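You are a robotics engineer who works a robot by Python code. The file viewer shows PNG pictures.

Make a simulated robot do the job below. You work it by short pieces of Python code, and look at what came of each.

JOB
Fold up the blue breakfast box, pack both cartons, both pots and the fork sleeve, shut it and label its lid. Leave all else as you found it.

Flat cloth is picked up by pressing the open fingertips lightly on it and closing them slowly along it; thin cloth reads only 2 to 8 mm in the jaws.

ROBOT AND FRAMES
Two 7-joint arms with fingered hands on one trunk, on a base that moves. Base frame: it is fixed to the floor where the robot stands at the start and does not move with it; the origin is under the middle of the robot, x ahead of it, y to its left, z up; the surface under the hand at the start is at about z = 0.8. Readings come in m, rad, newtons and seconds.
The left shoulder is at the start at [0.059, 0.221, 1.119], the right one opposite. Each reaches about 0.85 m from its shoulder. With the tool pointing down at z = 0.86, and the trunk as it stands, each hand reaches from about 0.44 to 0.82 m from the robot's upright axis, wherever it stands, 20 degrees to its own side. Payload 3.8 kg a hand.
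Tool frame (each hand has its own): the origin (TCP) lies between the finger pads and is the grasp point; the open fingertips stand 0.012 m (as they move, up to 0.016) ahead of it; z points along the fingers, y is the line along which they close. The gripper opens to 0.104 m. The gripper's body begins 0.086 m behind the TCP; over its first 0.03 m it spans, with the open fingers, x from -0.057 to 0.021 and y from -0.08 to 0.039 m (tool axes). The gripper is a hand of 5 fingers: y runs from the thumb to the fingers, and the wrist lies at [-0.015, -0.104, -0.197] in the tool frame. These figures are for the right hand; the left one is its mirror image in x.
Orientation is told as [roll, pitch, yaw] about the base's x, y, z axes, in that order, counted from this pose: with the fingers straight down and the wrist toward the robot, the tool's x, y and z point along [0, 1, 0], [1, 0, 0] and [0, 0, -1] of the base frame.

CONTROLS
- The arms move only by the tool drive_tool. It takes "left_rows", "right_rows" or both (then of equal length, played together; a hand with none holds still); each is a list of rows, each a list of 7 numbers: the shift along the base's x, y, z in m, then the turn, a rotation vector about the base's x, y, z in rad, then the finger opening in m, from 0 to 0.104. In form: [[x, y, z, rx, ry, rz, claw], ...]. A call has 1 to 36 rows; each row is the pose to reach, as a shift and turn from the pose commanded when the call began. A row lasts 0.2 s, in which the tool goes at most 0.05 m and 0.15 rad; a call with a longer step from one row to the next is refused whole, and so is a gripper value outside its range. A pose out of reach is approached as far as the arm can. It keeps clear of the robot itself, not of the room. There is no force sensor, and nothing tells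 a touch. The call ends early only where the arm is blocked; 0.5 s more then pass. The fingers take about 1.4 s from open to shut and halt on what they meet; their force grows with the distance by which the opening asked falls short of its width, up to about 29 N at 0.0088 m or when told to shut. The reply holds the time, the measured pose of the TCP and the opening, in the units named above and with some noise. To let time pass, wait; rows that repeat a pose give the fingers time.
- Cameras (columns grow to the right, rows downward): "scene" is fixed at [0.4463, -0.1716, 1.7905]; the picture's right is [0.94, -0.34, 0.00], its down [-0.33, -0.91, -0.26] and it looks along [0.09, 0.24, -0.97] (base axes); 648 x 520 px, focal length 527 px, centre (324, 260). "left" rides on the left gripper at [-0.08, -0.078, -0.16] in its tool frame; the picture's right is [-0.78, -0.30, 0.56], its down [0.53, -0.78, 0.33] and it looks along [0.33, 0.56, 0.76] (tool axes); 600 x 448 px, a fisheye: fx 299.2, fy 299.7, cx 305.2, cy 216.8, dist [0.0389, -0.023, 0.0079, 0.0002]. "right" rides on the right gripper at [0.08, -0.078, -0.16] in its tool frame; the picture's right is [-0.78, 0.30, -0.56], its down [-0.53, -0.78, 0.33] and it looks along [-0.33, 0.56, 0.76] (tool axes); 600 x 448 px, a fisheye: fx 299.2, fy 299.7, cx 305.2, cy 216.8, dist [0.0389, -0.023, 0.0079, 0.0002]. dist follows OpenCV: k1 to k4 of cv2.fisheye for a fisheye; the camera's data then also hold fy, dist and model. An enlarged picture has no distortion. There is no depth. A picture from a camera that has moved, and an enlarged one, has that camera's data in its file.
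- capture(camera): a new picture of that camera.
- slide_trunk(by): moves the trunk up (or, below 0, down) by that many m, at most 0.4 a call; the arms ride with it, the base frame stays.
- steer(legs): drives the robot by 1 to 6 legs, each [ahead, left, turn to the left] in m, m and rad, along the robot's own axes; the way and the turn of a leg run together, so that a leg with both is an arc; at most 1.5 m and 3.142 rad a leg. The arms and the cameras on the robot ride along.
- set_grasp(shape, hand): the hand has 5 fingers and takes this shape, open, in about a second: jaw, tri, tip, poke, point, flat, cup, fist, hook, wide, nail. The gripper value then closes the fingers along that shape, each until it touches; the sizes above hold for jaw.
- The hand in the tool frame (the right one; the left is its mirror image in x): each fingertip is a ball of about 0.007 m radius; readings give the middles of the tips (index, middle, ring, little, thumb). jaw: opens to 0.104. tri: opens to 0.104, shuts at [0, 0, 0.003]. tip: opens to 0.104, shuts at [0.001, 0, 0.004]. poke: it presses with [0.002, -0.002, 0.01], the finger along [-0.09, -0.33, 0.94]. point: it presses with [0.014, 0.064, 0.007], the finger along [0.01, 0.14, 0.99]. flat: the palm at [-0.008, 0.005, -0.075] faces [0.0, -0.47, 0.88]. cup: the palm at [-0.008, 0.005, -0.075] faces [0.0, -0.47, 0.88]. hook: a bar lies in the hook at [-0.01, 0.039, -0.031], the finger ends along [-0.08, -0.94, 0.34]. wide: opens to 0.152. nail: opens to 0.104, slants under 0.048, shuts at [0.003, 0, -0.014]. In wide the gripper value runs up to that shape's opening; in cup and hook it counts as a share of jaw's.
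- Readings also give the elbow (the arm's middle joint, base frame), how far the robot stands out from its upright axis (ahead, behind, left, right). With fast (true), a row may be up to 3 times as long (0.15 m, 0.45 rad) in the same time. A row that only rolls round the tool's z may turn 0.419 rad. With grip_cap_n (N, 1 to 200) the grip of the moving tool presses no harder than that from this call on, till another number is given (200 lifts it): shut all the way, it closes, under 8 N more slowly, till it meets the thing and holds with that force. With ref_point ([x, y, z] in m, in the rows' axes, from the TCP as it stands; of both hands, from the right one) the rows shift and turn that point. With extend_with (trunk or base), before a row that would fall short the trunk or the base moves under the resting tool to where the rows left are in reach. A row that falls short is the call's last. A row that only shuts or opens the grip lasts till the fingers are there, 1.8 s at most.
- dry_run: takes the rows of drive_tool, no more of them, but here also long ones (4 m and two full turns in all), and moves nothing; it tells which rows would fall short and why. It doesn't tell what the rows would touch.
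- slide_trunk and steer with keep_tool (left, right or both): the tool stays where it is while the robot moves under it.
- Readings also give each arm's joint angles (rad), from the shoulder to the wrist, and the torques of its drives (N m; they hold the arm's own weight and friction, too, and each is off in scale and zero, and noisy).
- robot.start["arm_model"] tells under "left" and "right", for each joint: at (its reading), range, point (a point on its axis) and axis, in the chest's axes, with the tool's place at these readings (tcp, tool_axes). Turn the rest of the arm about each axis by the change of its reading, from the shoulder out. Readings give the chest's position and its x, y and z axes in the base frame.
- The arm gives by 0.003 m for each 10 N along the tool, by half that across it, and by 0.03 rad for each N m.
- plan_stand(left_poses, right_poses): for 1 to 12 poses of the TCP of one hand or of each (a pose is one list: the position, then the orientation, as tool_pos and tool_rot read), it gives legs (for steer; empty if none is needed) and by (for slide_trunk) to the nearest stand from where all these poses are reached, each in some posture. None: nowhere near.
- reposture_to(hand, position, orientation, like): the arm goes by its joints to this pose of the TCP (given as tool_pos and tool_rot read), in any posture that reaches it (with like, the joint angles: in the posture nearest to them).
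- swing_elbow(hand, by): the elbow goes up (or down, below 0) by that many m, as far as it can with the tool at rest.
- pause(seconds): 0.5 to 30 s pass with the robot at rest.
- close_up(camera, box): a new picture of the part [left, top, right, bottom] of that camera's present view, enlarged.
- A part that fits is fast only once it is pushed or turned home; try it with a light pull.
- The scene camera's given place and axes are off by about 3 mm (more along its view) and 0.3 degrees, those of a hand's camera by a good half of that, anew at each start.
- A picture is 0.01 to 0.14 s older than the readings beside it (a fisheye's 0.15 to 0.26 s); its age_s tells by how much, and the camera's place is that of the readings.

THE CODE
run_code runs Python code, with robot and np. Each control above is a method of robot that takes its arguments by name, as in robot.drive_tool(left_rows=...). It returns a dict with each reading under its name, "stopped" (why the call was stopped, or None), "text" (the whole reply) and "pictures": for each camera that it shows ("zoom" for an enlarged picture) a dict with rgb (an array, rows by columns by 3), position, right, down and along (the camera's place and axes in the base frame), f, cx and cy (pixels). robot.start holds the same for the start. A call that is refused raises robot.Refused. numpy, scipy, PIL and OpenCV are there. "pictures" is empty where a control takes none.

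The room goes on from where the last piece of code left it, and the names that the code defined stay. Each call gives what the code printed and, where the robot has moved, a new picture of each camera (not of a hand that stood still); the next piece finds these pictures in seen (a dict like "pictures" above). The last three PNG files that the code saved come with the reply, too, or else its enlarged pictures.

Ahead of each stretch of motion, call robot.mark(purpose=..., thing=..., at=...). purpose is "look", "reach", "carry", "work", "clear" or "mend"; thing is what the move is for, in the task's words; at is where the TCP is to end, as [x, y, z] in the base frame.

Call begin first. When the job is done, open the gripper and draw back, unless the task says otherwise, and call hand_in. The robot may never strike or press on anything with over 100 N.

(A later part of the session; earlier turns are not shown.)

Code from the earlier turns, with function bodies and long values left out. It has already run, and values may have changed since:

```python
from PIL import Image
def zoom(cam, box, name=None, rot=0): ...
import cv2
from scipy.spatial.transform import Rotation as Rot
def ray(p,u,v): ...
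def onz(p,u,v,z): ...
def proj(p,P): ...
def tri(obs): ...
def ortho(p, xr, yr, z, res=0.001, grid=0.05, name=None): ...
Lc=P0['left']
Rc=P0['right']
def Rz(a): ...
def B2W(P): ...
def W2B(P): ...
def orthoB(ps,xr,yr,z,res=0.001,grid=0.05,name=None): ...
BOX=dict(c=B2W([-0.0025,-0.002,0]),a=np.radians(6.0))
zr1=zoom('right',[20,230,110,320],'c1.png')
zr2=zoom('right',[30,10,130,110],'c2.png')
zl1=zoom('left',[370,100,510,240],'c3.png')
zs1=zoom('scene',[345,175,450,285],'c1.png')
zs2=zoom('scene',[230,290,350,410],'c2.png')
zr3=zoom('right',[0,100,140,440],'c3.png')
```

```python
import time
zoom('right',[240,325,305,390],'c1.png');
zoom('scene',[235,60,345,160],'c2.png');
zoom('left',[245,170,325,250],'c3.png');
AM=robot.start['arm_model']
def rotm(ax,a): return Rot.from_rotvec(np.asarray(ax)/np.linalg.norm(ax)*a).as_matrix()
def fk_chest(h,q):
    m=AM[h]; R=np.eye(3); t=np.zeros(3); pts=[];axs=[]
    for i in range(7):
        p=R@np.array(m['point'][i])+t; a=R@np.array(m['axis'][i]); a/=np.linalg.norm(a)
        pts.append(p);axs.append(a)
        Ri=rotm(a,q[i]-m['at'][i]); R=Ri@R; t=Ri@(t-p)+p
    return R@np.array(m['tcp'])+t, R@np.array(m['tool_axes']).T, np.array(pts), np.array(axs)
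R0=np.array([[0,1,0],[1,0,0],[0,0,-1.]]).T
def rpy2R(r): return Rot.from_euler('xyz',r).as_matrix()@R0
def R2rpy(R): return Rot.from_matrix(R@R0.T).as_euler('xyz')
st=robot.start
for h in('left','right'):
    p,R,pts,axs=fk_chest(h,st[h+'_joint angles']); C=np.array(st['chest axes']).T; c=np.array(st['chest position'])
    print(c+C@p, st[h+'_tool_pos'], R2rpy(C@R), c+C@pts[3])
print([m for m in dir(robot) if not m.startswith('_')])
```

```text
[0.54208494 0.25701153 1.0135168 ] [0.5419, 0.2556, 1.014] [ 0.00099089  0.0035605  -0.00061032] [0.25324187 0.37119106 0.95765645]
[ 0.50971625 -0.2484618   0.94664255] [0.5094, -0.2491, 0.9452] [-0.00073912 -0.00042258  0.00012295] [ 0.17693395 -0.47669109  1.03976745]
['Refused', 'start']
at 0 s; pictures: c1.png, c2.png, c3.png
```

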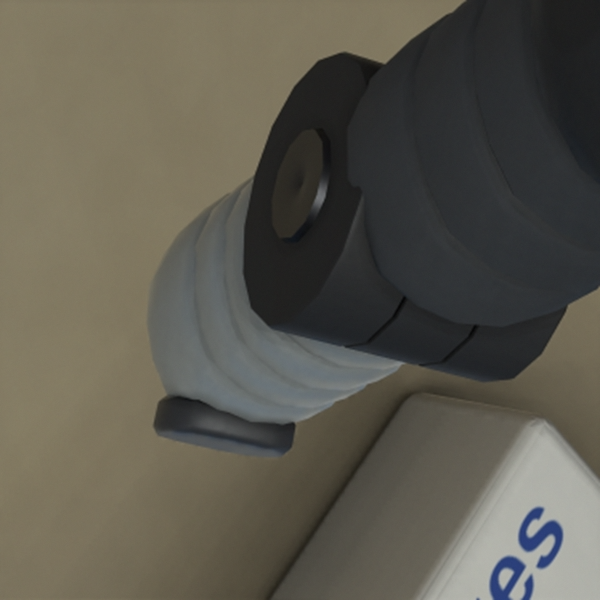

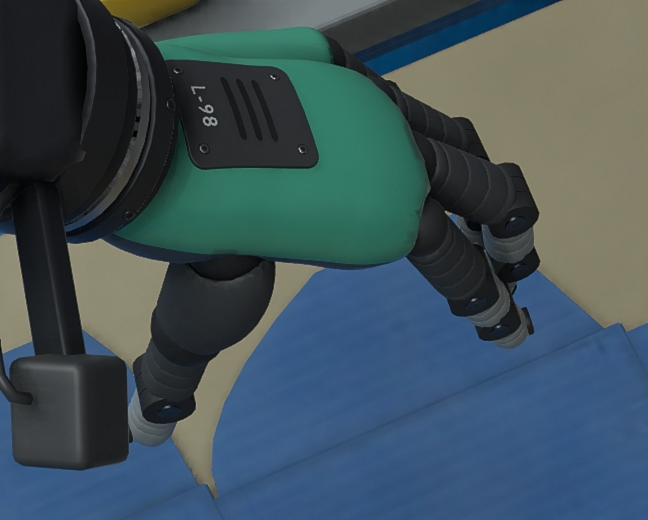

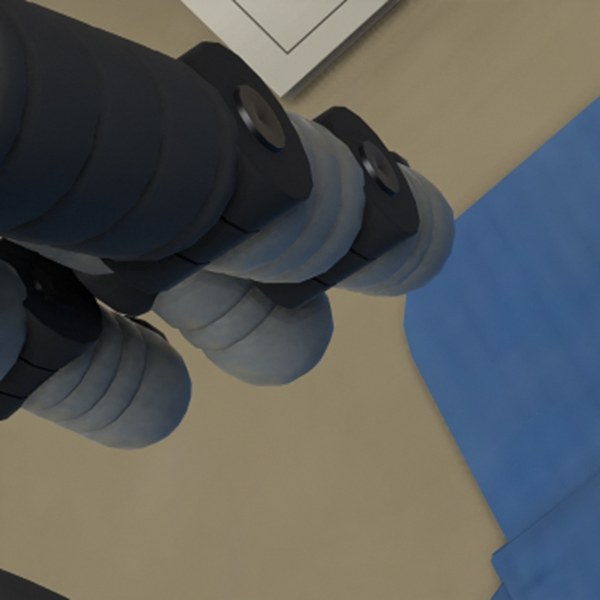

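```python
from scipy.optimize import least_squares
def HR(yaw=0,tilt=0,roll=0):
    # box-frame tool rotation: yaw about z, tilt>0 leans fingers toward tool +y, roll>0 leans fingers toward tool +x (degrees)
    return Rz(np.radians(yaw))@rotm([0,1,0],-np.radians(tilt))@rotm([1,0,0],np.radians(roll))@R0
def ik_chest(h,p,R,q0=None,tries=6,seed=0):
    m=AM[h]; lo=np.array(m['range'])[:,0]; hi=np.array(m['range'])[:,1]; rng=np.random.default_rng(seed)
    out=[]
    for k in range(tries):
        q=np.array(q0,float) if (k==0 and q0 is not None) else rng.uniform(lo,hi)
        for it in range(80):
            pp,RR,pts,axs=fk_chest(h,q)
            e=np.r_[p-pp,0.25*Rot.from_matrix(R@RR.T).as_rotvec()]
            J=np.vstack([np.cross(axs,pp-pts).T,0.25*axs.T])
            mid=(lo+hi)/2; g=-(q-mid)/(hi-lo)*2; g=g**5*0.3
            Jp=J.T@np.linalg.inv(J@J.T+1e-4*np.eye(6))
            dq=Jp@e+((np.eye(7)-Jp@J)@g if it<65 else 0)
            n=np.abs(dq).max()
            if n>0.4: dq*=0.4/n
            q=np.clip(q+dq,lo,hi)
        pp,RR,pts,axs=fk_chest(h,q); err=np.linalg.norm(np.r_[p-pp,0.25*Rot.from_matrix(R@RR.T).as_rotvec()])
        out.append((err,float(np.minimum(q-lo,hi-q).min()),q,pts))
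    return out
def test(h,pB,R,D,dz=0,pitch=0.173,y0=0,tries=5,q0=None):
    C=rotm([0,1,0],pitch); c=np.array([-D+0.018,y0,0.3268+dz])
    o=ik_chest(h,C.T@(np.array(pB)-c),C.T@R,q0=AM[h]['at'] if q0 is None else q0,tries=tries)
    ok=[x for x in o if x[0]<0.002]
    if not ok: return None
    b=max(ok,key=lambda x:x[1]); return b[1],b[2],c+b[3]@C.T
poses=[((-0.12,-0.06,0.03),(30,40)),((-0.12,-0.06,0.03),(0,30)),((0,-0.04,0.013),(45,0)),((0,-0.04,0.013),(90,0)),((0.11,-0.2,0.04),(90,30)),((-0.11,-0.2,0.04),(90,30)),((-0.11,-0.2,0.04),(45,0)),((0,-0.28,0.04),(90,45)),((0,-0.13,0.03),(90,0)),((0.28,-0.17,0.03),(90,40)),((0.28,-0.17,0.01),(45,20)),((0.12,-0.12,0.2),(90,80))]
t0=time.time()
for dz in(0,0.1):
  for D in(0.42,0.5,0.58):
    print(dz,D,[ (lambda r: None if r is None else round(r[0],2))(test('right',p,HR(*o),D,dz,tries=3)) for p,o in poses])
print(time.time()-t0)
```

```text
0 0.42 [None, None, 0.31, None, 0.07, None, None, None, None, None, None, None]
0 0.5 [None, 0.0, 0.46, None, 0.06, 0.0, None, None, None, None, None, None]
0 0.58 [None, 0.03, 0.14, None, None, 0.11, None, None, None, None, None, None]
0.1 0.42 [None, None, 0.31, None, 0.04, None, 0.07, None, None, None, 0.19, None]
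0.1 0.5 [None, None, 0.55, None, None, None, 0.1, 0.25, None, None, None, None]
0.1 0.58 [None, None, 0.17, None, None, 0.08, None, None, None, None, None, None]
13.879101276397705
at 0 s; pictures: none, as the robot has not moved
```

```python
Z0={}
for h in('left','right'):
    p,R,pts,axs=fk_chest(h,np.zeros(7)); Z0[h]=(p,R,pts,axs); print(h,p.round(4));print(R.round(3));print(pts.round(4));print(axs.round(3))
```

```text
left [ 0.0045  0.2062 -0.8401]
[[ 0.     0.799 -0.602]
 [ 1.    -0.     0.   ]
 [-0.    -0.602 -0.799]]
[[ 3.970e-02  1.521e-01  2.000e-04]
 [ 3.970e-02  2.211e-01  2.000e-04]
 [ 3.970e-02  2.211e-01 -8.740e-02]
 [ 6.940e-02  2.211e-01 -2.918e-01]
 [ 3.980e-02  2.212e-01 -3.967e-01]
 [ 3.980e-02  2.211e-01 -6.197e-01]
 [ 3.970e-02  2.211e-01 -6.747e-01]]
[[ 0. -1.  0.]
 [ 1.  0.  0.]
 [-0. -0.  1.]
 [ 0. -1.  0.]
 [-0.  0.  1.]
 [ 0. -1. -0.]
 [-0. -0.  1.]]
right [ 0.0046 -0.2061 -0.8401]
[[ 0.     0.799 -0.602]
 [ 1.    -0.     0.   ]
 [-0.    -0.602 -0.799]]
[[ 3.970e-02 -1.521e-01  2.000e-04]
 [ 3.970e-02 -2.211e-01  2.000e-04]
 [ 3.970e-02 -2.211e-01 -8.730e-02]
 [ 6.930e-02 -2.211e-01 -2.918e-01]
 [ 3.980e-02 -2.211e-01 -3.967e-01]
 [ 3.990e-02 -2.211e-01 -6.198e-01]
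 [ 3.990e-02 -2.211e-01 -6.748e-01]]
[[ 0. -1.  0.]
 [-1.  0. -0.]
 [ 0. -0. -1.]
 [-0. -1.  0.]
 [ 0. -0. -1.]
 [-0. -1. -0.]
 [ 0. -0. -1.]]
at 0 s; pictures: none, as the robot has not moved
```

```python
def Rv(ax,a):
    return Rot.from_rotvec(np.outer(np.atleast_1d(a),ax)).as_matrix()
def ik_all(h,p,R,n=72):
    p0,Rt0,pts,axs=Z0[h]; axs=np.round(axs); S_=pts[1];E_=pts[3];W_=pts[5]
    lo,hi=np.array(AM[h]['range']).T
    Rw=R@Rt0.T; W=p+Rw@(W_-p0); d=W-S_; L=np.linalg.norm(d)
    q4s=np.linspace(0.25,hi[3],200); Ws=E_+Rv(axs[3],q4s)@(W_-E_)-S_; Ls=np.linalg.norm(Ws,axis=1)
    if L>Ls[0] or L<Ls[-1]: return np.zeros((0,7))
    q4=np.interp(-L,-Ls,q4s); R4=Rv(axs[3],q4)[0]; w=E_+R4@(W_-E_)-S_
    w/=np.linalg.norm(w); u=d/L; ax=np.cross(w,u); s=np.linalg.norm(ax)
    Ra=rotm(ax,np.arctan2(s,w@u)) if s>1e-9 else np.eye(3)
    Rs=Rv(u,np.linspace(-np.pi,np.pi,n,endpoint=False))@Ra
    import warnings
    with warnings.catch_warnings():
        warnings.simplefilter('ignore')
        e=Rot.from_matrix(Rs).as_euler('YXZ'); Rr=np.transpose(Rs@R4,(0,2,1))@Rw; g=Rot.from_matrix(Rr).as_euler('ZYZ')
    wrap=lambda a:(a+np.pi)%(2*np.pi)-np.pi
    out=[]
    for ee in (e,wrap(np.c_[e[:,0]+np.pi,np.pi-e[:,1],e[:,2]+np.pi])):
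        for gg in (g,wrap(np.c_[g[:,0]+np.pi,-g[:,1],g[:,2]+np.pi])):
            out.append(np.c_[ee[:,0]*axs[0][1],ee[:,1]*axs[1][0],ee[:,2]*axs[2][2],np.full(n,q4),gg[:,0]*axs[4][2],gg[:,1]*axs[5][1],gg[:,2]*axs[6][2]])
    Q=np.vstack(out); return Q[((Q>lo)&(Q<hi)).all(1)]
def marg(h,Q):
    lo,hi=np.array(AM[h]['range']).T; return np.minimum(Q-lo,hi-Q).min(-1)
for h in('left','right'):
    p,R,_,_=fk_chest(h,st[h+'_joint angles']); Q=ik_all(h,p,R,360); i=np.argmin(np.abs(Q-st[h+'_joint angles']).sum(1)); print(Q[i].round(2),st[h+'_joint angles'],len(Q))
def test(h,pB,R,D,dz=0,pitch=0.173,y0=0,branch=None):
    C=rotm([0,1,0],pitch); c=np.array([-D+0.018,y0,0.3268+dz])
    Q=ik_all(h,C.T@(np.array(pB)-c),C.T@R)
    Q=Q[(Q[:,1]>0.05)&(Q[:,1]<1.9)&(Q[:,0]<2.2)]
    if branch: Q=Q[np.sign(Q[:,5])==branch]
    if len(Q)==0: return None
    m=marg(h,Q); i=np.argmax(m); return m[i],Q[i]
t0=time.time()
for br in (1,-1):
 print('branch',br)
 for dz in(-0.1,0,0.1,0.2):
  for D in(0.42,0.5,0.58,0.66):
    print(dz,D,' '.join( (lambda r: ' -- ' if r is None else '%.2f'%r[0])(test('right',p,HR(*o),D,dz,branch=br)) for p,o in poses))
print(time.time()-t0)
```

```text
[ 0.93  0.56 -0.18  1.97  0.61 -1.93  0.37] [0.93, 0.553, -0.175, 1.972, 0.606, -1.929, 0.372] 318
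[ 0.96  1.12 -0.63  2.15 -2.19  1.46 -2.36] [0.976, 1.131, -0.641, 2.147, -2.189, 1.457, -2.351] 356
branch 1
-0.1 0.42  --   --  0.24 0.51 0.78 0.26  --  0.61 0.48  --  0.66 0.80
-0.1 0.5  --   --  0.40 0.69 0.58 0.53 0.05 0.52 0.82  --   --  0.57
-0.1 0.58 0.03 0.07 0.13 0.86  --  0.85 0.12 0.26 0.80  --   --   -- 
-0.1 0.66 0.11 0.13 0.19  --   --  0.74 0.22  --  0.40  --   --   -- 
0 0.42  --   --  0.31 0.56 0.81 0.39  --  0.60 0.53  --  0.89 0.66
0 0.5 0.03 0.04 0.50 0.73 0.50 0.65 0.14 0.47 0.88  --   --  0.34
0 0.58 0.23 0.22 0.22 0.87  --  0.92 0.33  --  0.88  --   --   -- 
0 0.66 0.34 0.23 0.27  --   --  0.78 0.39  --   --   --   --   -- 
0.1 0.42 0.25 0.23 0.33 0.72 0.78 0.62 0.07 0.53 0.68  --  0.68 0.45
0.1 0.5 0.35 0.32 0.57 0.86  --  0.87 0.30 0.26 1.01  --   --   -- 
0.1 0.58 0.51 0.47 0.25 0.75  --  0.91 0.45  --  0.96  --   --   -- 
0.1 0.66 0.66 0.39 0.38  --   --  0.71 0.47  --   --   --   --   -- 
0.2 0.42 0.63 0.58 0.20 0.90  --  0.94 0.36  --  0.93  --   --   -- 
0.2 0.5 0.73 0.66 0.45 0.85  --  0.99 0.50  --  1.07  --   --   -- 
0.2 0.58 0.89 0.74 0.35  --   --  0.82 0.53  --  0.52  --   --   -- 
0.2 0.66 1.05 0.63  --   --   --   --  0.58  --   --   --   --   -- 
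branch -1
-0.1 0.42  --   --  0.24 0.51 0.57 0.26  --  0.40 0.48  --  1.13 0.58
-0.1 0.5  --   --  0.54 0.86 0.47 0.53 0.10 0.38 0.80  --   --  0.47
-0.1 0.58 0.03 0.07 0.89 0.81  --  0.61 0.39 0.22 0.72  --   --   -- 
-0.1 0.66 0.30 0.31 0.85  --   --  0.56 0.72  --  0.40  --   --   -- 
0 0.42  --   --  0.31 0.58 0.61 0.39  --  0.41 0.53  --  1.02 0.48
0 0.5 0.03 0.04 0.60 0.92 0.46 0.65 0.14 0.36 0.88  --   --  0.30
0 0.58 0.23 0.22 0.95 0.87  --  0.66 0.43  --  0.84  --   --   -- 
0 0.66 0.47 0.45 0.81  --   --  0.58 0.76  --   --   --   --   -- 
0.1 0.42 0.25 0.23 0.48 0.74 0.61 0.62 0.07 0.40 0.68  --  0.68 0.36
0.1 0.5 0.35 0.32 0.77 1.01  --  0.75 0.30 0.23 1.00  --   --   -- 
0.1 0.58 0.51 0.47 0.95 0.75  --  0.69 0.57  --  0.90  --   --   -- 
0.1 0.66 0.74 0.68 0.70  --   --  0.57 0.89  --   --   --   --   -- 
0.2 0.42 0.63 0.58 0.75 1.01  --  0.78 0.36  --  0.93  --   --   -- 
0.2 0.5 0.73 0.66 0.99 0.85  --  0.73 0.55  --  1.05  --   --   -- 
0.2 0.58 0.79 0.81 0.80  --   --  0.67 0.81  --  0.52  --   --   -- 
0.2 0.66 0.62 0.90  --   --   --   --  1.15  --   --   --   --   -- 
0.4347829818725586
at 0 s; pictures: none, as the robot has not moved
```

```python
np.set_printoptions(suppress=True,linewidth=160)
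for p,o in poses+[((0.1,-0.25,0.15),(0,0)),((0.0,-0.15,0.05),(60,0)),((0.0,-0.15,0.05),(120,0)),((0.0,-0.15,0.2),(90,-30)),((0.11,-0.2,0.04),(60,30))]:
    print(p,o,[ (lambda r: None if r is None else r[1].round(2))(test('right',p,HR(*o),0.45,0.1,branch=br)) for br in(1,-1)])
```

```text
(-0.12, -0.06, 0.03) (30, 40) [array([ 1.17,  0.94, -2.29,  2.24,  2.03,  1.19, -1.1 ]), array([ 1.17,  0.94, -2.29,  2.24, -1.11, -1.19,  2.04])]
(-0.12, -0.06, 0.03) (0, 30) [array([ 0.92,  0.68, -2.  ,  2.26,  2.48,  1.75, -1.29]), array([ 0.92,  0.68, -2.  ,  2.26, -0.66, -1.75,  1.85])]
(0, -0.04, 0.013) (45, 0) [array([ 1.16,  0.8 , -1.55,  1.93, -2.45,  0.78, -2.56]), array([ 1.47,  0.76, -1.9 ,  1.93,  0.68, -0.65,  0.82])]
(0, -0.04, 0.013) (90, 0) [array([ 0.7 ,  0.53, -0.82,  1.65, -1.92,  1.23,  2.24]), array([ 1.32,  0.71, -1.64,  1.65,  1.71, -0.76, -0.84])]
(0.11, -0.2, 0.04) (90, 30) [array([ 1.38,  0.63, -1.84,  0.68, -0.13,  1.34,  1.08]), array([ 1.08,  0.6 , -1.01,  0.68,  2.31, -1.44, -1.87])]
(-0.11, -0.2, 0.04) (90, 30) [array([ 1.07,  1.37, -1.62,  1.81, -0.37,  0.89,  1.05]), array([-0.05,  1.01, -0.2 ,  1.81,  2.14, -1.18, -1.69])]
(-0.11, -0.2, 0.04) (45, 0) [array([ 1.83,  1.49, -2.36,  2.36, -2.41,  0.47, -2.7 ]), array([ 1.83,  1.49, -2.36,  2.36,  0.74, -0.47,  0.44])]
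(0, -0.28, 0.04) (90, 45) [array([ 1.21,  0.96, -1.81,  0.91,  0.03,  1.54,  0.85]), array([ 0.66,  0.84, -0.67,  0.91,  2.46, -1.64, -1.99])]
(0, -0.13, 0.03) (90, 0) [array([ 1.43,  0.94, -1.73,  1.71, -1.22,  0.78,  2.06]), array([ 1.43,  0.94, -1.73,  1.71,  1.92, -0.78, -1.08])]
(0.28, -0.17, 0.03) (90, 40) [None, None]
(0.28, -0.17, 0.01) (45, 20) [None, None]
(0.12, -0.12, 0.2) (90, 80) [array([ 1.11,  0.45, -1.1 ,  0.57,  0.01,  1.69,  1.19]), array([ 0.97,  0.33, -0.46,  0.57,  2.59, -1.73, -1.79])]
(0.1, -0.25, 0.15) (0, 0) [array([ 1.81,  1.15, -1.85,  1.95, -2.2 ,  0.95, -2.09]), array([ 1.81,  1.15, -1.85,  1.95,  0.95, -0.95,  1.05])]
(0.0, -0.15, 0.05) (60, 0) [array([ 0.25,  0.42, -0.17,  1.96, -2.27,  1.44,  2.47]), array([ 1.64,  1.09, -1.98,  1.96,  1.46, -0.5 , -0.21])]
(0.0, -0.15, 0.05) (120, 0) [array([ 1.48,  0.83, -1.71,  1.53, -1.05,  1.18,  1.53]), array([ 1.39,  0.84, -1.58,  1.53,  2.02, -1.23, -1.59])]
(0.0, -0.15, 0.2) (90, -30) [array([ 2.17,  0.74, -2.06,  1.88, -1.26,  1.2 ,  2.57]), array([ 1.98,  0.79, -1.83,  1.88,  1.76, -1.33, -0.53])]
(0.11, -0.2, 0.04) (60, 30) [array([ 1.05,  1.02, -1.38,  1.37, -0.34,  0.6 ,  1.34]), array([ 0.47,  0.66, -0.33,  1.37,  1.84, -0.95, -1.35])]
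at 0 s; pictures: none, as the robot has not moved
```

```python
tg=B2W([-0.45,0,0]); print(tg)
robot.mark(purpose="reach",thing="blue breakfast box",at=[0.41,0.45,1.11])
r=robot.slide_trunk(by=0.09); print(r['text'])
# arc leg: the way runs along the turning axes, so aim it half the turn earlier
x0,y0,h0=r['robot x, y, heading']; dh=BOX['a']-h0
d=Rz(-h0-dh/2)@np.array([tg[0]-x0,tg[1]-y0,0])
r=robot.steer(legs=[[float(d[0]),float(d[1]),float(dh)]]); print(r['text']); last=r
```

```text
[-0.10479633  0.13669598  0.8       ]
t: 1.7
left_tool_pos: [0.5432, 0.2566, 1.1022]
left_tool_rot: [0.0, 0.004, 0.0]
left_finger_gap: 0.1039
left_shape: jaw
left_fingertips: [[-0.0059, 0.0578, 0.0032], [0.011, 0.0586, 0.0046], [0.0285, 0.0599, 0.0003], [0.0419, 0.0562, -0.0191], [0.0007, -0.0588, 0.0018]]
left_joint angles: [0.881, 0.541, -0.225, 1.862, 0.588, -1.862, 0.351]
left_joint torques: [14.18, 3.21, 5.11, 4.04, -0.26, 0.71, -0.09]
left_elbow: [0.2364, 0.3641, 1.061]
right_tool_pos: [0.5108, -0.249, 1.0344]
right_tool_rot: [-0.001, 0.002, 0.0]
right_finger_gap: 0.1037
right_shape: jaw
right_fingertips: [[0.0058, 0.0587, 0.0027], [-0.0116, 0.0585, 0.0046], [-0.0279, 0.0594, -0.0003], [-0.0434, 0.0579, -0.019], [-0.0007, -0.0597, 0.0019]]
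right_joint angles: [1.037, 1.108, -0.822, 2.039, -2.18, 1.395, -2.358]
right_joint torques: [11.83, 4.94, 8.28, 1.46, -0.44, -0.48, 0.09]
right_elbow: [0.1673, -0.4713, 1.146]
trunk travel left (down, up): [-0.29, 0.166]
robot x, y, heading: [0.0021, 0.0009, 0.001]
stands out: [0.619, 0.316, 0.439, 0.55]
chest position: [-0.0082, -0.001, 1.2174]
chest axes: [[0.9971, 0.0, -0.0762], [0.0, 1.0, 0.0001], [0.0762, -0.0001, 0.9971]]
t: 4.1
left_tool_pos: [0.4071, 0.4478, 1.1041]
left_tool_rot: [0.002, 0.001, 0.105]
left_finger_gap: 0.1039
left_shape: jaw
left_fingertips: [[-0.0059, 0.0578, 0.0032], [0.011, 0.0586, 0.0046], [0.0285, 0.0599, 0.0003], [0.0419, 0.0562, -0.0191], [0.0007, -0.0588, 0.0018]]
left_joint angles: [0.883, 0.541, -0.223, 1.862, 0.588, -1.864, 0.353]
left_joint torques: [13.85, 3.32, 4.86, 3.55, -0.23, 0.74, -0.06]
left_elbow: [0.0908, 0.5261, 1.06]
right_tool_pos: [0.4277, -0.0588, 1.0358]
right_tool_rot: [0.001, 0.001, 0.106]
right_finger_gap: 0.1037
right_shape: jaw
right_fingertips: [[0.0058, 0.0587, 0.0027], [-0.0116, 0.0585, 0.0046], [-0.0279, 0.0594, -0.0003], [-0.0434, 0.0579, -0.019], [-0.0007, -0.0597, 0.0019]]
right_joint angles: [1.037, 1.108, -0.82, 2.039, -2.178, 1.396, -2.358]
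right_joint torques: [11.64, 4.34, 8.09, 1.26, -0.52, -0.58, 0.12]
right_elbow: [0.1106, -0.3147, 1.1482]
trunk travel left (down, up): [-0.289, 0.168]
robot x, y, heading: [-0.1084, 0.138, 0.106]
stands out: [0.619, 0.392, 0.439, 0.551]
chest position: [-0.1119, 0.1364, 1.2176]
chest axes: [[0.9916, 0.1051, -0.0758], [-0.1054, 0.9944, 0.0006], [0.0754, 0.0074, 0.9971]]
at 4 s; pictures: scene, right, left
```

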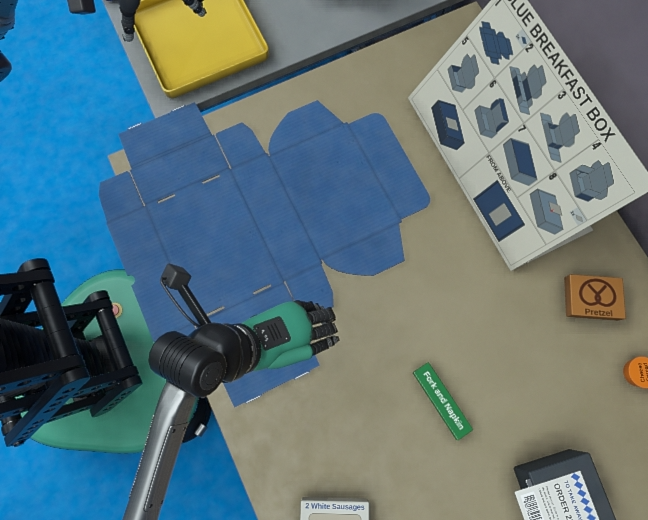

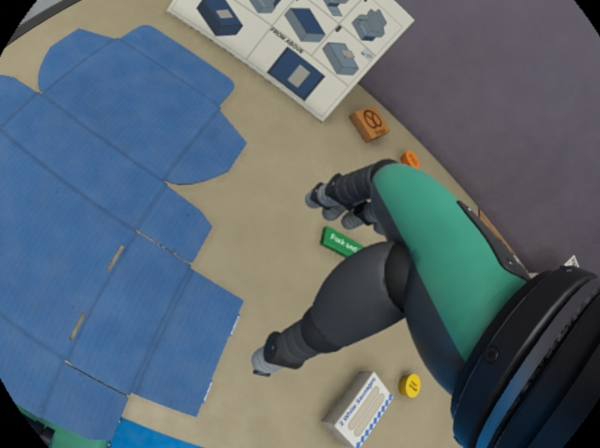

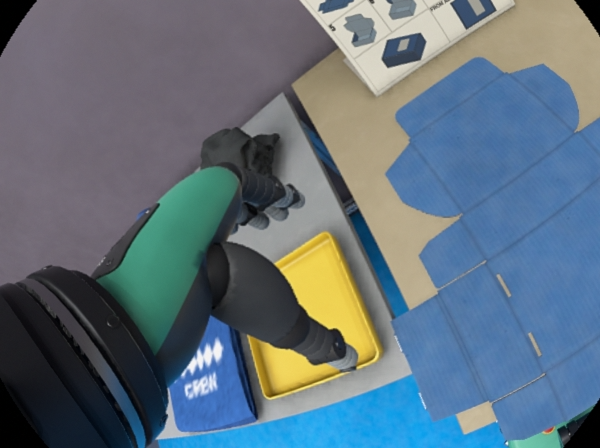

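```python
def zoom_at(cam,P,half=40,name=None,pic=None):
    pic=pic or seen[cam]; u,v=proj(pic,P); h,w=pic['rgb'].shape[:2]
    l=int(np.clip(u-half,0,w-2*half)); t=int(np.clip(v-half,0,h-2*half))
    return zoom(cam,[l,t,l+2*half,t+2*half],name)
def blue(im):
    im=im.astype(np.float32); return np.clip(((im[...,2]-im[...,0])/(im.sum(-1)+20)-0.0)/0.2,0,1)
def patch(p,c,z=0.003,h=0.018,res=0.0003): return orthoB([p],(c[0]-h,c[0]+h),(c[1]-h,c[1]+h),z,res=res,grid=0)
CP={'iwR1':(0.086,-0.302),'iwR2':(-0.086,-0.302),'earR':(0.16,-0.212),'dustR':(0.32,-0.196),'lidR':(0.352,-0.12),'slotR1':(0.048,-0.127),'slotR2':(-0.048,-0.127),'slotL1':(0.048,0.127),'slotL2':(-0.048,0.127),'dustL':(0.32,0.196),'lidL':(0.352,0.12),'earL':(0.16,0.212),'iwL1':(0.086,0.302)}
obsl=[];rows=[]
for n,c in CP.items():
    P=B2W([c[0],c[1],0.003]); row=[]
    for cam in('scene','right','left','R0','L0'):
        if cam in('R0','L0'): z=Rc if cam=='R0' else Lc
        else:
            u,v=proj(seen[cam],P); hh,ww=seen[cam]['rgb'].shape[:2]
            if not(10<u<ww-10 and 10<v<hh-10): row.append(np.zeros((160,160,3),np.uint8)); continue
            z=zoom_at(cam,P,50 if cam=='scene' else 45)
        pt=patch(z,c,h=0.024)[:160,:160]; row.append(pt); obsl.append((n,cam,z,pt))
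    rows.append(np.vstack(row))
Image.fromarray(np.hstack(rows[:7])).save('o1.png');Image.fromarray(np.hstack(rows[7:])).save('o2.png')
```

```text
at 4 s; pictures: o1.png, o2.png
```

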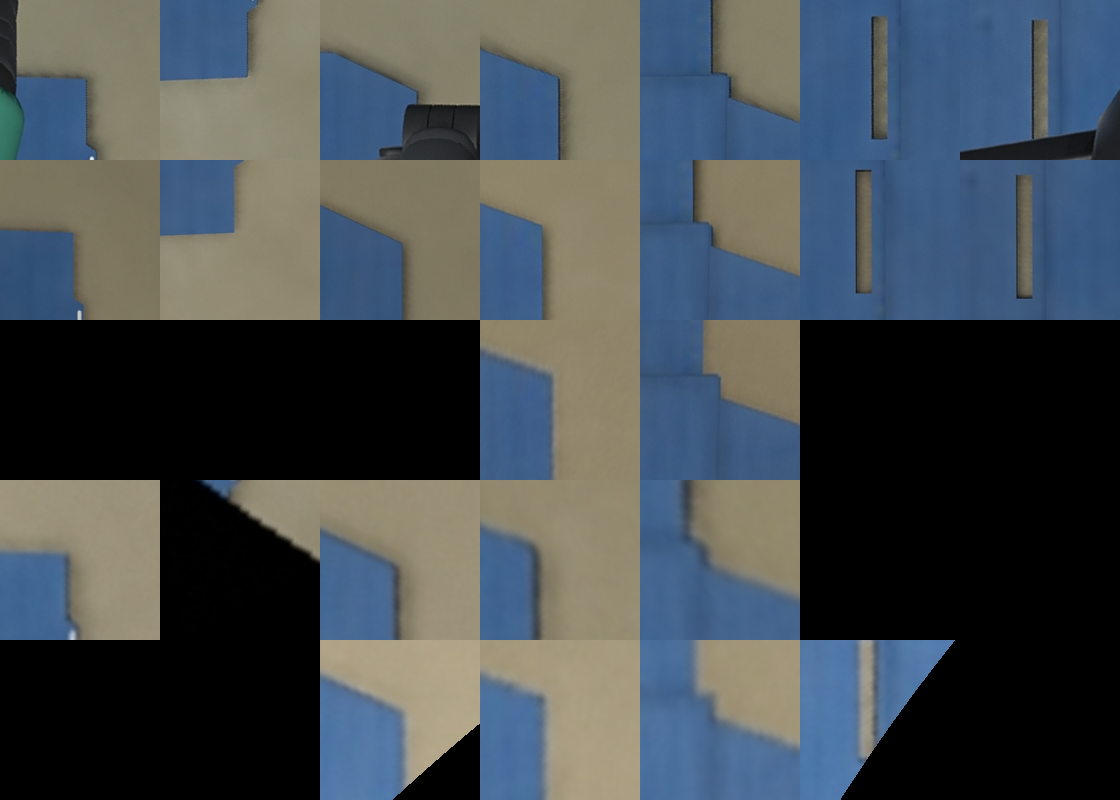

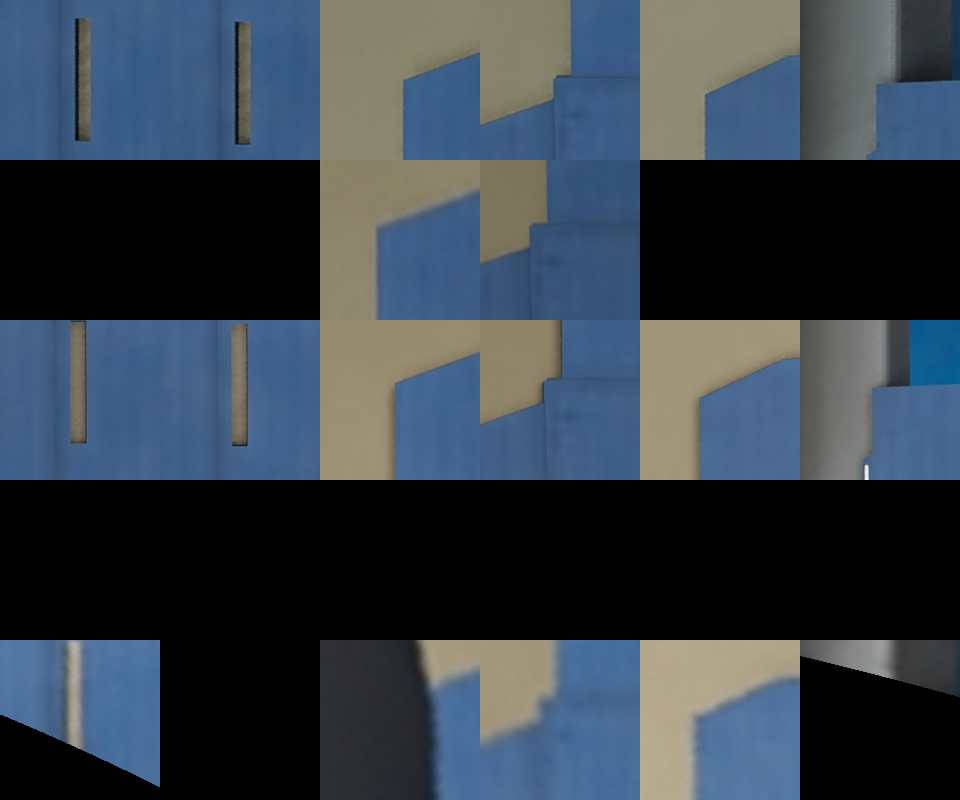

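```python
picks={'iwR1':dict(scene=(86,78),right=(73,72),R0=(67,74)),'iwR2':dict(scene=(87,76),right=(74,72)),'earR':dict(scene=(97,92),right=(82,82),R0=(77,87),L0=(84,73)),
'dustR':dict(scene=(79,76),right=(62,66),left=(73,54),R0=(56,64),L0=(65,57)),'lidR':dict(scene=(89,76),right=(70,64),left=(80,56),R0=(66,64),L0=(75,55)),
'slotR1':dict(scene=(80,77),right=(64,71)),'slotR2':dict(scene=(80,81),right=(64,77)),'slotL1':dict(scene=(83,80),left=(78,62)),'slotL2':dict(scene=(83,83),left=(80,64)),
'dustL':dict(scene=(83,79),right=(57,67),left=(75,62)),'lidL':dict(scene=(74,77),right=(50,65),left=(65,60),L0=(59,58)),'earL':dict(scene=(66,94),left=(59,78),L0=(55,76)),'iwL1':dict(scene=(77,84),left=(72,68))}
OB=[];names=list(picks)
for n,cam,z,pt in obsl:
    if cam in picks[n]:
        c,r_=picks[n][cam]; P=B2W([CP[n][0]+0.024-r_*0.0003,CP[n][1]+0.024-c*0.0003,0.003])
        ref={'scene':seen['scene'],'right':seen['right'],'left':seen['left'],'R0':Rc,'L0':Lc}[cam]
        A=np.array([ref['right'],ref['down'],ref['along']]).T; o=np.array(ref['position']); d=A.T@(P-o)
        OB.append((names.index(n),{'scene':0,'right':1,'R0':1,'left':2,'L0':2}[cam],A,o,d/np.linalg.norm(d)))
def resid(x):
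    cams=x[:18].reshape(3,6); zt=x[18]; pts=x[19:].reshape(-1,2); out=[]
    for i,k,A,o,d in OB:
        P=np.r_[pts[i],zt]; oo=o+A@cams[k,:3]; dd=A@Rot.from_rotvec(cams[k,3:]).apply(d)
        out+=list(np.cross(dd,P-oo)/0.0007)
    out+=list((cams/np.array([[.003,.003,.005,.005,.005,.005],[.0017]*2+[.0025]+[.003]*3,[.0017]*2+[.0025]+[.003]*3])).ravel())
    return np.array(out)
x0=np.r_[np.zeros(18),0.803,np.array([B2W([*CP[n],0])[:2] for n in names]).ravel()]
sol=least_squares(resid,x0); x=sol.x; print(np.sqrt(np.mean(sol.fun**2)),x[:18].reshape(3,6).round(4),x[18],np.sqrt(np.linalg.inv(sol.jac.T@sol.jac)[18,18]))
PT={n:np.r_[x[19+2*i:21+2*i],x[18]] for i,n in enumerate(names)}
for n in names: print(n,W2B(PT[n]).round(4))
CAL={'scene':x[0:6],'right':x[6:12],'left':x[12:18]}
```

```text
0.38445730022504226 [[-0.0014 -0.0024  0.0033  0.0022  0.0028 -0.0023]
 [ 0.0007 -0.0015  0.0021 -0.0008  0.0012 -0.001 ]
 [ 0.0012  0.0003 -0.0021 -0.0012 -0.0015  0.0006]] 0.8053918400114916 0.0017711666483580522
iwR1 [ 0.0901 -0.3     0.0054]
iwR2 [-0.0804 -0.3005  0.0054]
earR [ 0.1599 -0.2134  0.0054]
dustR [ 0.3241 -0.1917  0.0054]
lidR [ 0.356  -0.1189  0.0054]
slotR1 [ 0.0526 -0.1239  0.0054]
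slotR2 [-0.0442 -0.124   0.0054]
slotL1 [0.0513 0.1275 0.0054]
slotL2 [-0.045   0.127   0.0054]
dustL [0.3226 0.1975 0.0054]
lidL [0.3552 0.1248 0.0054]
earL [0.1585 0.2179 0.0054]
iwL1 [0.0875 0.3037 0.0054]
at 4 s; pictures: none, as the robot has not moved
```

```python
from scipy.interpolate import PchipInterpolator
from scipy.spatial.transform import Slerp
c_=B2W([0.0037,0.0017,0]); c_[2]=0.8038; BOX=dict(c=c_,a=np.radians(6.2))
def fix(p,cam):
    if p.get('fixed'): return p
    q=dict(p); k=CAL[cam]; ref=REF[cam]() ; A=np.array([ref['right'],ref['down'],ref['along']]).T
    dR=A@Rot.from_rotvec(k[3:]).as_matrix()@A.T
    q['position']=np.array(p['position'])+A@k[:3]
    for a in('right','down','along'): q[a]=dR@np.array(p[a])
    q['fixed']=True; return q
PIC={}
REF={c:(lambda c=c:PIC[c]) for c in CAL}
def cap(cam):
    r=robot.capture(camera=cam); PIC[cam]=r['pictures'][cam]; PIC[cam]=fix(PIC[cam],cam); return PIC[cam]
def zm(cam,box,name=None):
    z=fix(zoom(cam,box),cam)
    if name: Image.fromarray(z['rgb']).save(name)
    return z
def zat(cam,PB,half=50,name=None):
    pic=PIC[cam]; u,v=proj(pic,B2W(PB)); h,w=pic['rgb'].shape[:2]; hx=half*(648/520 if cam=='scene' else 1)
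    l=int(np.clip(u-hx,0,w-2*hx)); t=int(np.clip(v-half,0,h-2*half))
    return zm(cam,[l,t,l+2*hx,t+2*half],name)
ANG=dict(F=0,B=0,lid=0,tuck=0,dL=0,dR=0,eFL=0,eFR=0,eBL=0,eBR=0,sL=0,sR=0,iL=0,iR=0)
def panels(A=None,**kw):
    A=dict(A or ANG); A.update(kw); a={k:np.radians(v) for k,v in A.items()}; X,Y,Z=np.eye(3); z0=0.0008; P={}
    def poly(o,u,v,pts): return np.array([o+u*p+v*q for p,q in pts])
    P['base']=poly(Z*z0,X,Y,[(-.0915,-.133),(.0915,-.133),(.0915,.133),(-.0915,.133)])
    for w,sx in(('F',-1),('B',1)):
        o=X*sx*.0915+Z*z0; u=X*sx*np.cos(a[w])+Z*np.sin(a[w]); n=-X*sx*np.sin(a[w])+Z*np.cos(a[w])
        P[w]=poly(o,u,Y,[(0,-.13),(.082,-.13),(.082,.13),(0,.13)])
        for s,sy in(('L',1),('R',-1)):
            e=a['e'+w+s]; v=Y*sy*np.cos(e)+n*np.sin(e)
            P['e'+w+s]=poly(o+Y*sy*.13,v,u,[(0,.003),(.083,.003),(.087,.007),(.087,.065),(.063,.076),(0,.080)])
        if w=='B':
            o2=o+u*.082; u2=u*np.cos(a['lid'])+n*np.sin(a['lid']); n2=-u*np.sin(a['lid'])+n*np.cos(a['lid'])
            P['lid']=poly(o2,u2,Y,[(0,-.122),(.179,-.122),(.179,.122),(0,.122)])
            for s,sy in(('L',1),('R',-1)):
                e=a['d'+s]; v=Y*sy*np.cos(e)+n2*np.sin(e)
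                P['d'+s]=poly(o2+Y*sy*.122,u2,v,[(0.002,0),(.005,.012),(.011,.024),(.021,.036),(.036,.049),(.054,.061),(.078,.074),(.146,.074),(.172,0)])
            u3=u2*np.cos(a['tuck'])+n2*np.sin(a['tuck'])
            P['tuck']=poly(o2+u2*.179,u3,Y,[(0,-.117),(.054,-.117),(.07,-.11),(.076,-.095),(.076,.095),(.07,.11),(.054,.117),(0,.117)])
    for s,sy in(('L',1),('R',-1)):
        d=lambda t:Y*sy*np.cos(t)+Z*np.sin(t); o=Y*sy*.133+Z*z0; t=a['s'+s]; i=a['i'+s]
        P['s'+s]=poly(o,d(t),X,[(0,-.0925),(.0835,-.0925),(.0835,.0925),(0,.0925)])
        o2=o+d(t)*.0835+d(t+i/2)*.006
        P['i'+s]=poly(o2,d(t+i),X,[(0,-.089),(.0805,-.086),(.0805,.086),(0,.089)])
    return P
def handcaps(h,g=0.104,shape='jaw'):
    C=[];y=0.007+g/2
    for n,(m,t) in dict(idx=((.008,.040,-.062),(.006,y,.004)),mid=((-.011,.042,-.062),(-.011,y,.004)),ring=((-.028,.04,-.064),(-.028,y+.001,0)),lit=((-.045,.033,-.069),(-.043,.01+.45*g,-.012-.07*g))).items():
        m=np.array(m);t=np.array(t); k=m*0.4+t*0.6+[0,0.012,0]; C+=[(n,t,k,.0075),(n+'1',k,m,.009)]
    t=np.array([0,-.008-g/2,.003]); k=np.array([0,-.016-g*.42,-.02]); C+=[('th',t,k,.008),('th1',k,np.array([0,-.03,-.078]),.014)]
    for x in(.003,-.017,-.038): C.append(('palm',np.array([x,-.035,-.108]),np.array([x,.03,-.072]),.018))
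    C+=[('flange',np.array([-.015,-.072,-.155]),np.array([-.015,-.104,-.197]),.046),('wrist',np.array([-.015,-.104,-.197]),np.array([-.015,-.105,-.198]),.06),('cam',np.array([.085,-.087,-.172]),np.array([.085,-.086,-.171]),.026),('boom',np.array([.085,-.087,-.172]),np.array([.02,-.08,-.165]),.01)]
    s=np.array([-1,1,1]) if h=='left' else np.ones(3)
    return [(n,a*s,b*s,r) for n,a,b,r in C]
def dpoly(pts,poly):
    n=np.cross(poly[1]-poly[0],poly[2]-poly[1]); n/=np.linalg.norm(n); d=(pts-poly[0])@n; ins=np.ones(len(pts),bool); de=np.full(len(pts),9.)
    for a,b in zip(poly,np.roll(poly,-1,0)):
        e=b-a; ins&=np.cross(e,pts-a)@n>=0; t=np.clip((pts-a)@e/(e@e),0,1); de=np.minimum(de,np.linalg.norm(pts-a-np.outer(t,e),axis=1))
    return np.where(ins,np.abs(d),de)
def hpts(h,p,R,g):
    N=[];Q=[];rr=[]
    for n,a,b,r in handcaps(h,g):
        for t in np.linspace(0,1,6): N.append(n);Q.append(p+R@(a+(b-a)*t));rr.append(r)
    return N,np.array(Q),np.array(rr)
def clear(h,p,R,g,lim=0.004,**kw):
    N,Q,rr=hpts(h,p,R,g); out=[]
    for k,poly in panels(**kw).items():
        d=dpoly(Q,poly)-rr-0.0008; i=np.argmin(d)
        if d[i]<lim: out.append('%s/%s %.0f'%(k,N[i],d[i]*1e3))
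    d=np.where(Q[:,0]>TX(),Q[:,2]-rr,1); i=np.argmin(d)
    if d[i]<lim: out.append('table/%s %.0f'%(N[i],d[i]*1e3))
    return out
def TX(): return -0.128
def overlay(p,name,hands=(),A=None,scale=1,**kw):
    im=np.ascontiguousarray(p['rgb'].copy())
    if scale!=1: im=cv2.resize(im,None,fx=scale,fy=scale,interpolation=cv2.INTER_CUBIC)
    def pl(W,col):
        m=((W-p['position'])@p['along'])>0.02
        uv=((proj(p,W[m])+.5)*scale-.5)
        if len(uv)>1 and np.abs(uv).max()<1e4: cv2.polylines(im,[np.round(uv*8).astype(np.int32)],False,col,1,cv2.LINE_AA,3)
    for k,poly in panels(A,**kw).items():
        for a,b in zip(poly,np.roll(poly,-1,0)): pl(B2W(np.linspace(a,b,8)),(255,255,0))
    for h in hands:
        pp,R,g=meas(h)
        for n,a,b,r in handcaps(h,g): pl(B2W(np.linspace(pp+R@a,pp+R@b,4)),(255,60,60))
    Image.fromarray(im).save(name)
def meas(h,r=None):
    r=r or last; return W2B(r[h+'_tool_pos']),Rz(-BOX['a'])@rpy2R(r[h+'_tool_rot']),r[h+'_finger_gap']
def tips(h,r=None):
    r=r or last; p,R,g=meas(h,r); return p+np.array(r[h+'_fingertips'])@R.T
CMD={}
def sync(*hs):
    for h in hs or('left','right'): CMD[h]=[np.array(last[h+'_tool_pos']),rpy2R(last[h+'_tool_rot']),CMD[h][2] if h in CMD else 0.104]
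sync()
def cur(h): return W2B(CMD[h][0]),Rz(-BOX['a'])@CMD[h][1],CMD[h][2]
def path(h,wps,v=0.04,w=0.13,n=None,start=None):
    # wps: (p,R,g[,v]) in the box frame; smooth curve through them, eased at both ends
    W=[start or cur(h)]+list(wps); P=np.array([x[0] for x in W],float); Rs=Rot.from_matrix(np.array([x[1] for x in W])); G=np.array([x[2] for x in W],float)
    T=[0]
    for i in range(1,len(W)):
        vv=W[i][3] if len(W[i])>3 else v
        T.append(T[-1]+max(np.linalg.norm(P[i]-P[i-1])/vv,(Rs[i]*Rs[i-1].inv()).magnitude()/w,abs(G[i]-G[i-1])/0.015,1e-3))
    T=np.array(T); fp=PchipInterpolator(T,P); fr=Slerp(T,Rs); N=n or int(np.ceil(T[-1]+1))
    while True:
        wt=np.ones(N); 
        if N>2: wt[0]=wt[-1]=0.5
        ts=np.minimum(np.cumsum(wt)/wt.sum()*T[-1],T[-1]); pp=np.vstack([P[0],fp(ts)]); rr=fr(np.r_[0,ts])
        if np.linalg.norm(np.diff(pp,axis=0),axis=1).max()<0.049 and (rr[1:]*rr[:-1].inv()).magnitude().max()<0.148: break
        N+=1
    return [(pp[i+1],rr[i+1].as_matrix(),float(np.interp(ts[i],T,G))) for i in range(N)]
def torows(h,ps):
    p0,R0_,_=CMD[h]
    return [[*map(float,B2W(p)-p0),*map(float,Rot.from_matrix(Rz(BOX['a'])@R@R0_.T).as_rotvec()),float(g)] for p,R,g in ps]
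def ypr(R):
    e=Rot.from_matrix(R@R0.T).as_euler('ZYX',degrees=True); return np.array([e[0],-e[1],e[2]]).round(1)
def report(hs=('left','right')):
    for h in hs:
        p,R,g=meas(h); c=cur(h)
        print(h,'p',p.round(4),'err',((p-c[0])*1e3).round(1),'ypr',ypr(R),'g',g,'q',last[h+'_joint angles'],'tq',last[h+'_joint torques'])
def play(left=None,right=None,quiet=False,**kw):
    global last
    ps={h:list(x) for h,x in(('left',left),('right',right)) if x}; N=max(map(len,ps.values()))
    for h in ps: ps[h]+=[ps[h][-1]]*(N-len(ps[h]))
    k=int(np.ceil(N/36)); step=int(np.ceil(N/k))
    for i in range(0,N,step):
        r=robot.drive_tool(**{h+'_rows':torows(h,ps[h][i:i+step]) for h in ps},**kw); last=r
        for h in ps:
            p,R,g=ps[h][i:i+step][-1]; CMD[h]=[B2W(p),Rz(BOX['a'])@R,g]
        for c_,p_ in r['pictures'].items():
            if c_ in CAL: PIC[c_]=p_; PIC[c_]=fix(p_,c_)
        if r['stopped']: print('STOPPED',r['stopped'],r['text'][:500]); report(ps); sync(*ps); return False
    if not quiet: print('t',r['t'],'rows',N); report(ps)
    return True
def dry(left=None,right=None):
    ps={h:list(x) for h,x in(('left',left),('right',right)) if x}; N=max(map(len,ps.values()))
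    for h in ps:
        ps[h]+=[ps[h][-1]]*(N-len(ps[h]))
        if N>36: ps[h]=[ps[h][i] for i in np.linspace(0,N-1,36).round().astype(int)]
    r=robot.dry_run(**{h+'_rows':torows(h,ps[h]) for h in ps}); print(N,r['text'])
def mark(purpose,thing,pB): robot.mark(purpose=purpose,thing=thing,at=[float(x) for x in B2W(pB)])
def ikB(h,p,R,branch=-1):
    C=np.array(last['chest axes']).T; c=np.array(last['chest position'])
    Q=ik_all(h,C.T@(B2W(p)-c),C.T@Rz(BOX['a'])@R); Q=Q[(Q[:,1]>0.05)&(Q[:,1]<1.9)&(Q[:,0]<2.2)&(np.sign(Q[:,5])==branch)]
    return Q
def bestm(h,p,R):
    Q=ikB(h,p,R); return None if len(Q)==0 else round(float(marg(h,Q).max()),2)
for c in CAL: cap(c)
z=zm('scene',[90,90,450,410]); overlay(z,'o1.png',hands=['right'],scale=1.5)
overlay(PIC['right'],'o2.png',hands=['right'],scale=1.5)
report()
```

```text
left p [0.0888 0.2539 0.3003] err [0. 0. 0.] ypr [-0.2 -0.1  0.1] g 0.1039 q [0.883, 0.541, -0.223, 1.862, 0.588, -1.864, 0.353] tq [13.85, 3.32, 4.86, 3.55, -0.23, 0.74, -0.06]
right p [ 0.0546 -0.252   0.232 ] err [0. 0. 0.] ypr [-0.1 -0.1  0.1] g 0.1037 q [1.037, 1.108, -0.82, 2.039, -2.178, 1.396, -2.358] tq [11.64, 4.34, 8.09, 1.26, -0.52, -0.58, 0.12]
at 4 s; pictures: o1.png, o2.png
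```

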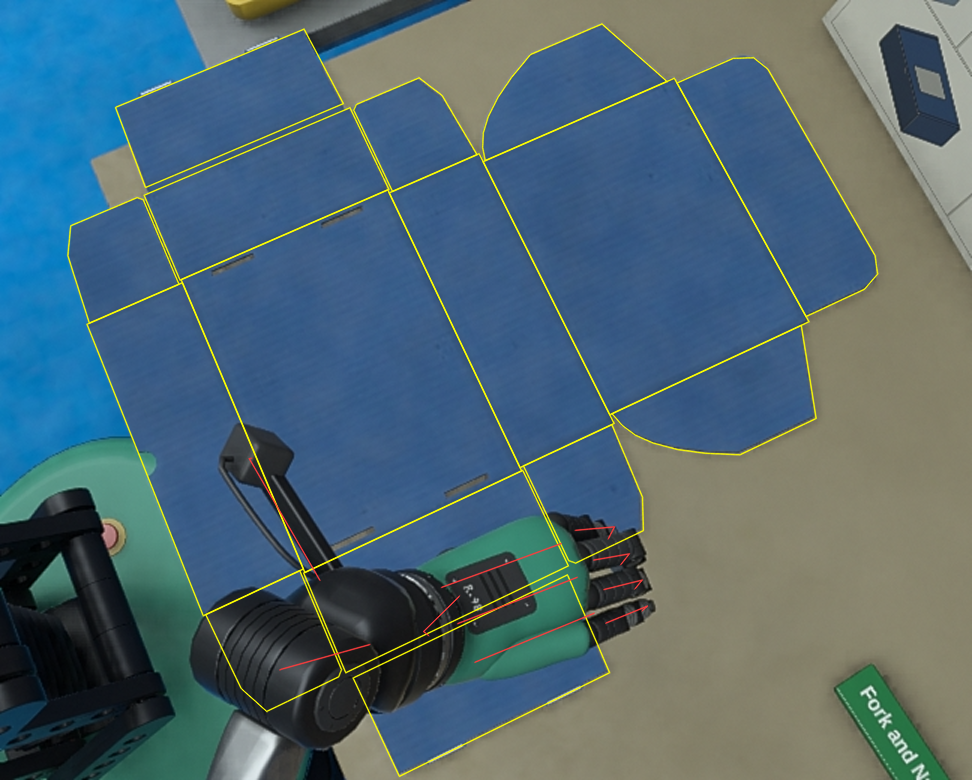

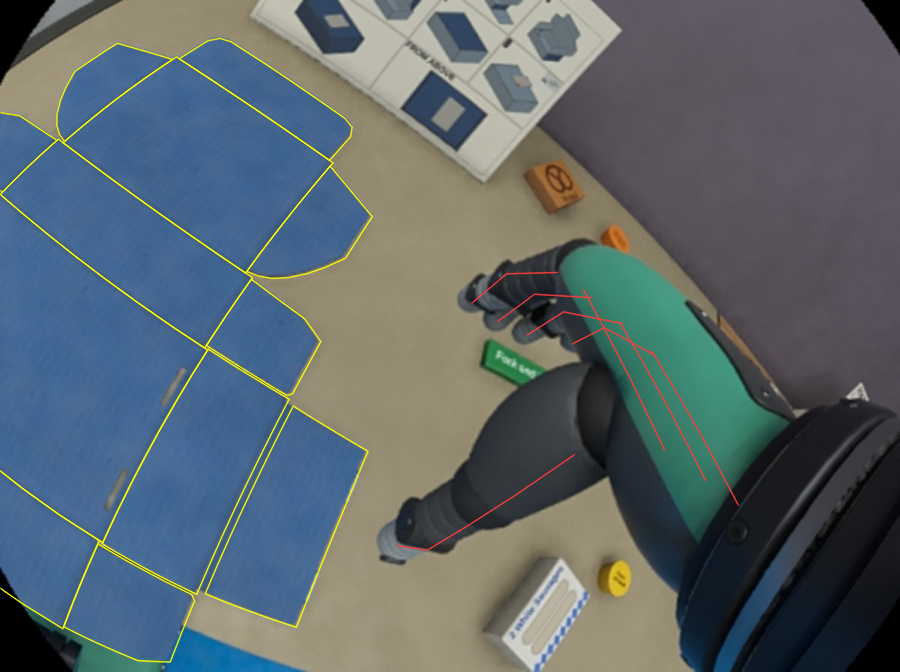

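```python
def thumb_t(g): return np.array([0,-0.008-g/2,0.003])
def touch(h,p,R,g,dirn,poly,parts=None,rng=0.06):
    # slide the hand along dirn (away from the panel) to where it just touches
    def f(s):
        N,Q,rr=hpts(h,p+dirn*s,R,g); m=np.array([parts is None or n in parts for n in N])
        return (dpoly(Q[m],poly)-rr[m]-0.0008).min()
    s=rng
    while s>-0.01 and f(s)>0: s-=0.0005
    return p+dirn*s
Rf=HR(40,45); arc=[]
for th in list(range(0,116,10))+[115]:
    t=np.radians(th); u=np.array([-np.cos(t),0,np.sin(t)]); n=np.array([-np.sin(t),0,-np.cos(t)])
    tip=np.array([-.0915,-0.07,0.0008])+u*(0.068-0.006*min(th/50,1))
    p=touch('right',tip-Rf@thumb_t(.104),Rf,.104,n,panels(F=th)['F'])
    arc.append((p,Rf,.104)); print(th,(p+Rf@thumb_t(.104)).round(3),clear('right',p,Rf,.104,F=th),bestm('right',p,Rf))
dry(right=path('right',[(np.array([0,-0.2,0.15]),HR(60,0),.104),(np.array([0,-0.15,0.1]),HR(90,0),.104)]))
dry(right=path('right',[(arc[0][0]+[-0.04,0,0.12],Rf,.104),(arc[0][0]+[-0.03,0,0],Rf,.104),arc[0],arc[6],arc[-1]]))
pinR=HR(-70,0); pinP=np.array([0.03,0.07,0.011])
dry(left=path('left',[(pinP+[0,0.02,0.1],pinR,.04),(pinP,pinR,.04)]))
```

```text
0 [-0.16  -0.07  -0.059] ['F/th1 -5'] 0.52
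10 [-0.166 -0.07  -0.035] ['F/th1 -0'] 0.42
20 [-0.165 -0.07  -0.009] ['F/th1 -0'] 0.32
30 [-0.161 -0.07   0.009] ['F/th1 -0'] 0.27
40 [-0.154 -0.07   0.025] ['F/th1 -0'] 0.23
50 [-0.143 -0.07   0.038] ['F/th1 -0'] 0.2
60 [-0.133 -0.07   0.048] ['F/th1 -0'] 0.19
70 [-0.121 -0.07   0.056] ['F/th1 -0'] 0.19
80 [-0.111 -0.07   0.06 ] ['F/th -0'] 0.2
90 [-0.1   -0.07   0.063] ['F/th -0'] 0.22
100 [-0.089 -0.07   0.063] ['F/th -0'] 0.25
110 [-0.078 -0.07   0.062] ['F/th -0'] 0.28
115 [-0.073 -0.07   0.061] ['F/th -0'] 0.3
14 right hand would fall short: row 6, 7, 8, 9, 10, 11, 12, 13, 14 (row 6: joint 7 at its end (1 is at the shoulder); short by 0.004 m and 0.035 rad; another posture of the arm reaches the last pose; with extend_with the robot looks for a place from which the rows are in reach)
right fingertips at the last pose, as now bent (base frame): [[0.35, 0.095, 0.901], [0.367, 0.098, 0.9], [0.384, 0.1, 0.904], [0.399, 0.099, 0.923], [0.368, -0.021, 0.902]]
22 right hand would fall short: row 4, 5, 6, 7, 8, 9, 10, 11, 12, 13, 14, 15, 16, 17, 18, 19, 20, 21 (row 4: joint 4 at its end (1 is at the shoulder); short by 0.034 m and 0.087 rad; another posture of the arm reaches the last pose; with extend_with the robot looks for a place from which the rows are in reach)
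right fingertips at the last pose, as now bent (base frame): [[0.334, 0.174, 0.948], [0.348, 0.163, 0.948], [0.358, 0.149, 0.951], [0.358, 0.128, 0.963], [0.281, 0.11, 0.866]]
13 every row is in reach
left fingertips at the last pose, as now bent (base frame): [[0.389, 0.204, 0.811], [0.404, 0.211, 0.81], [0.42, 0.217, 0.814], [0.432, 0.227, 0.833], [0.342, 0.312, 0.812]]
at 4 s; pictures: scene
```

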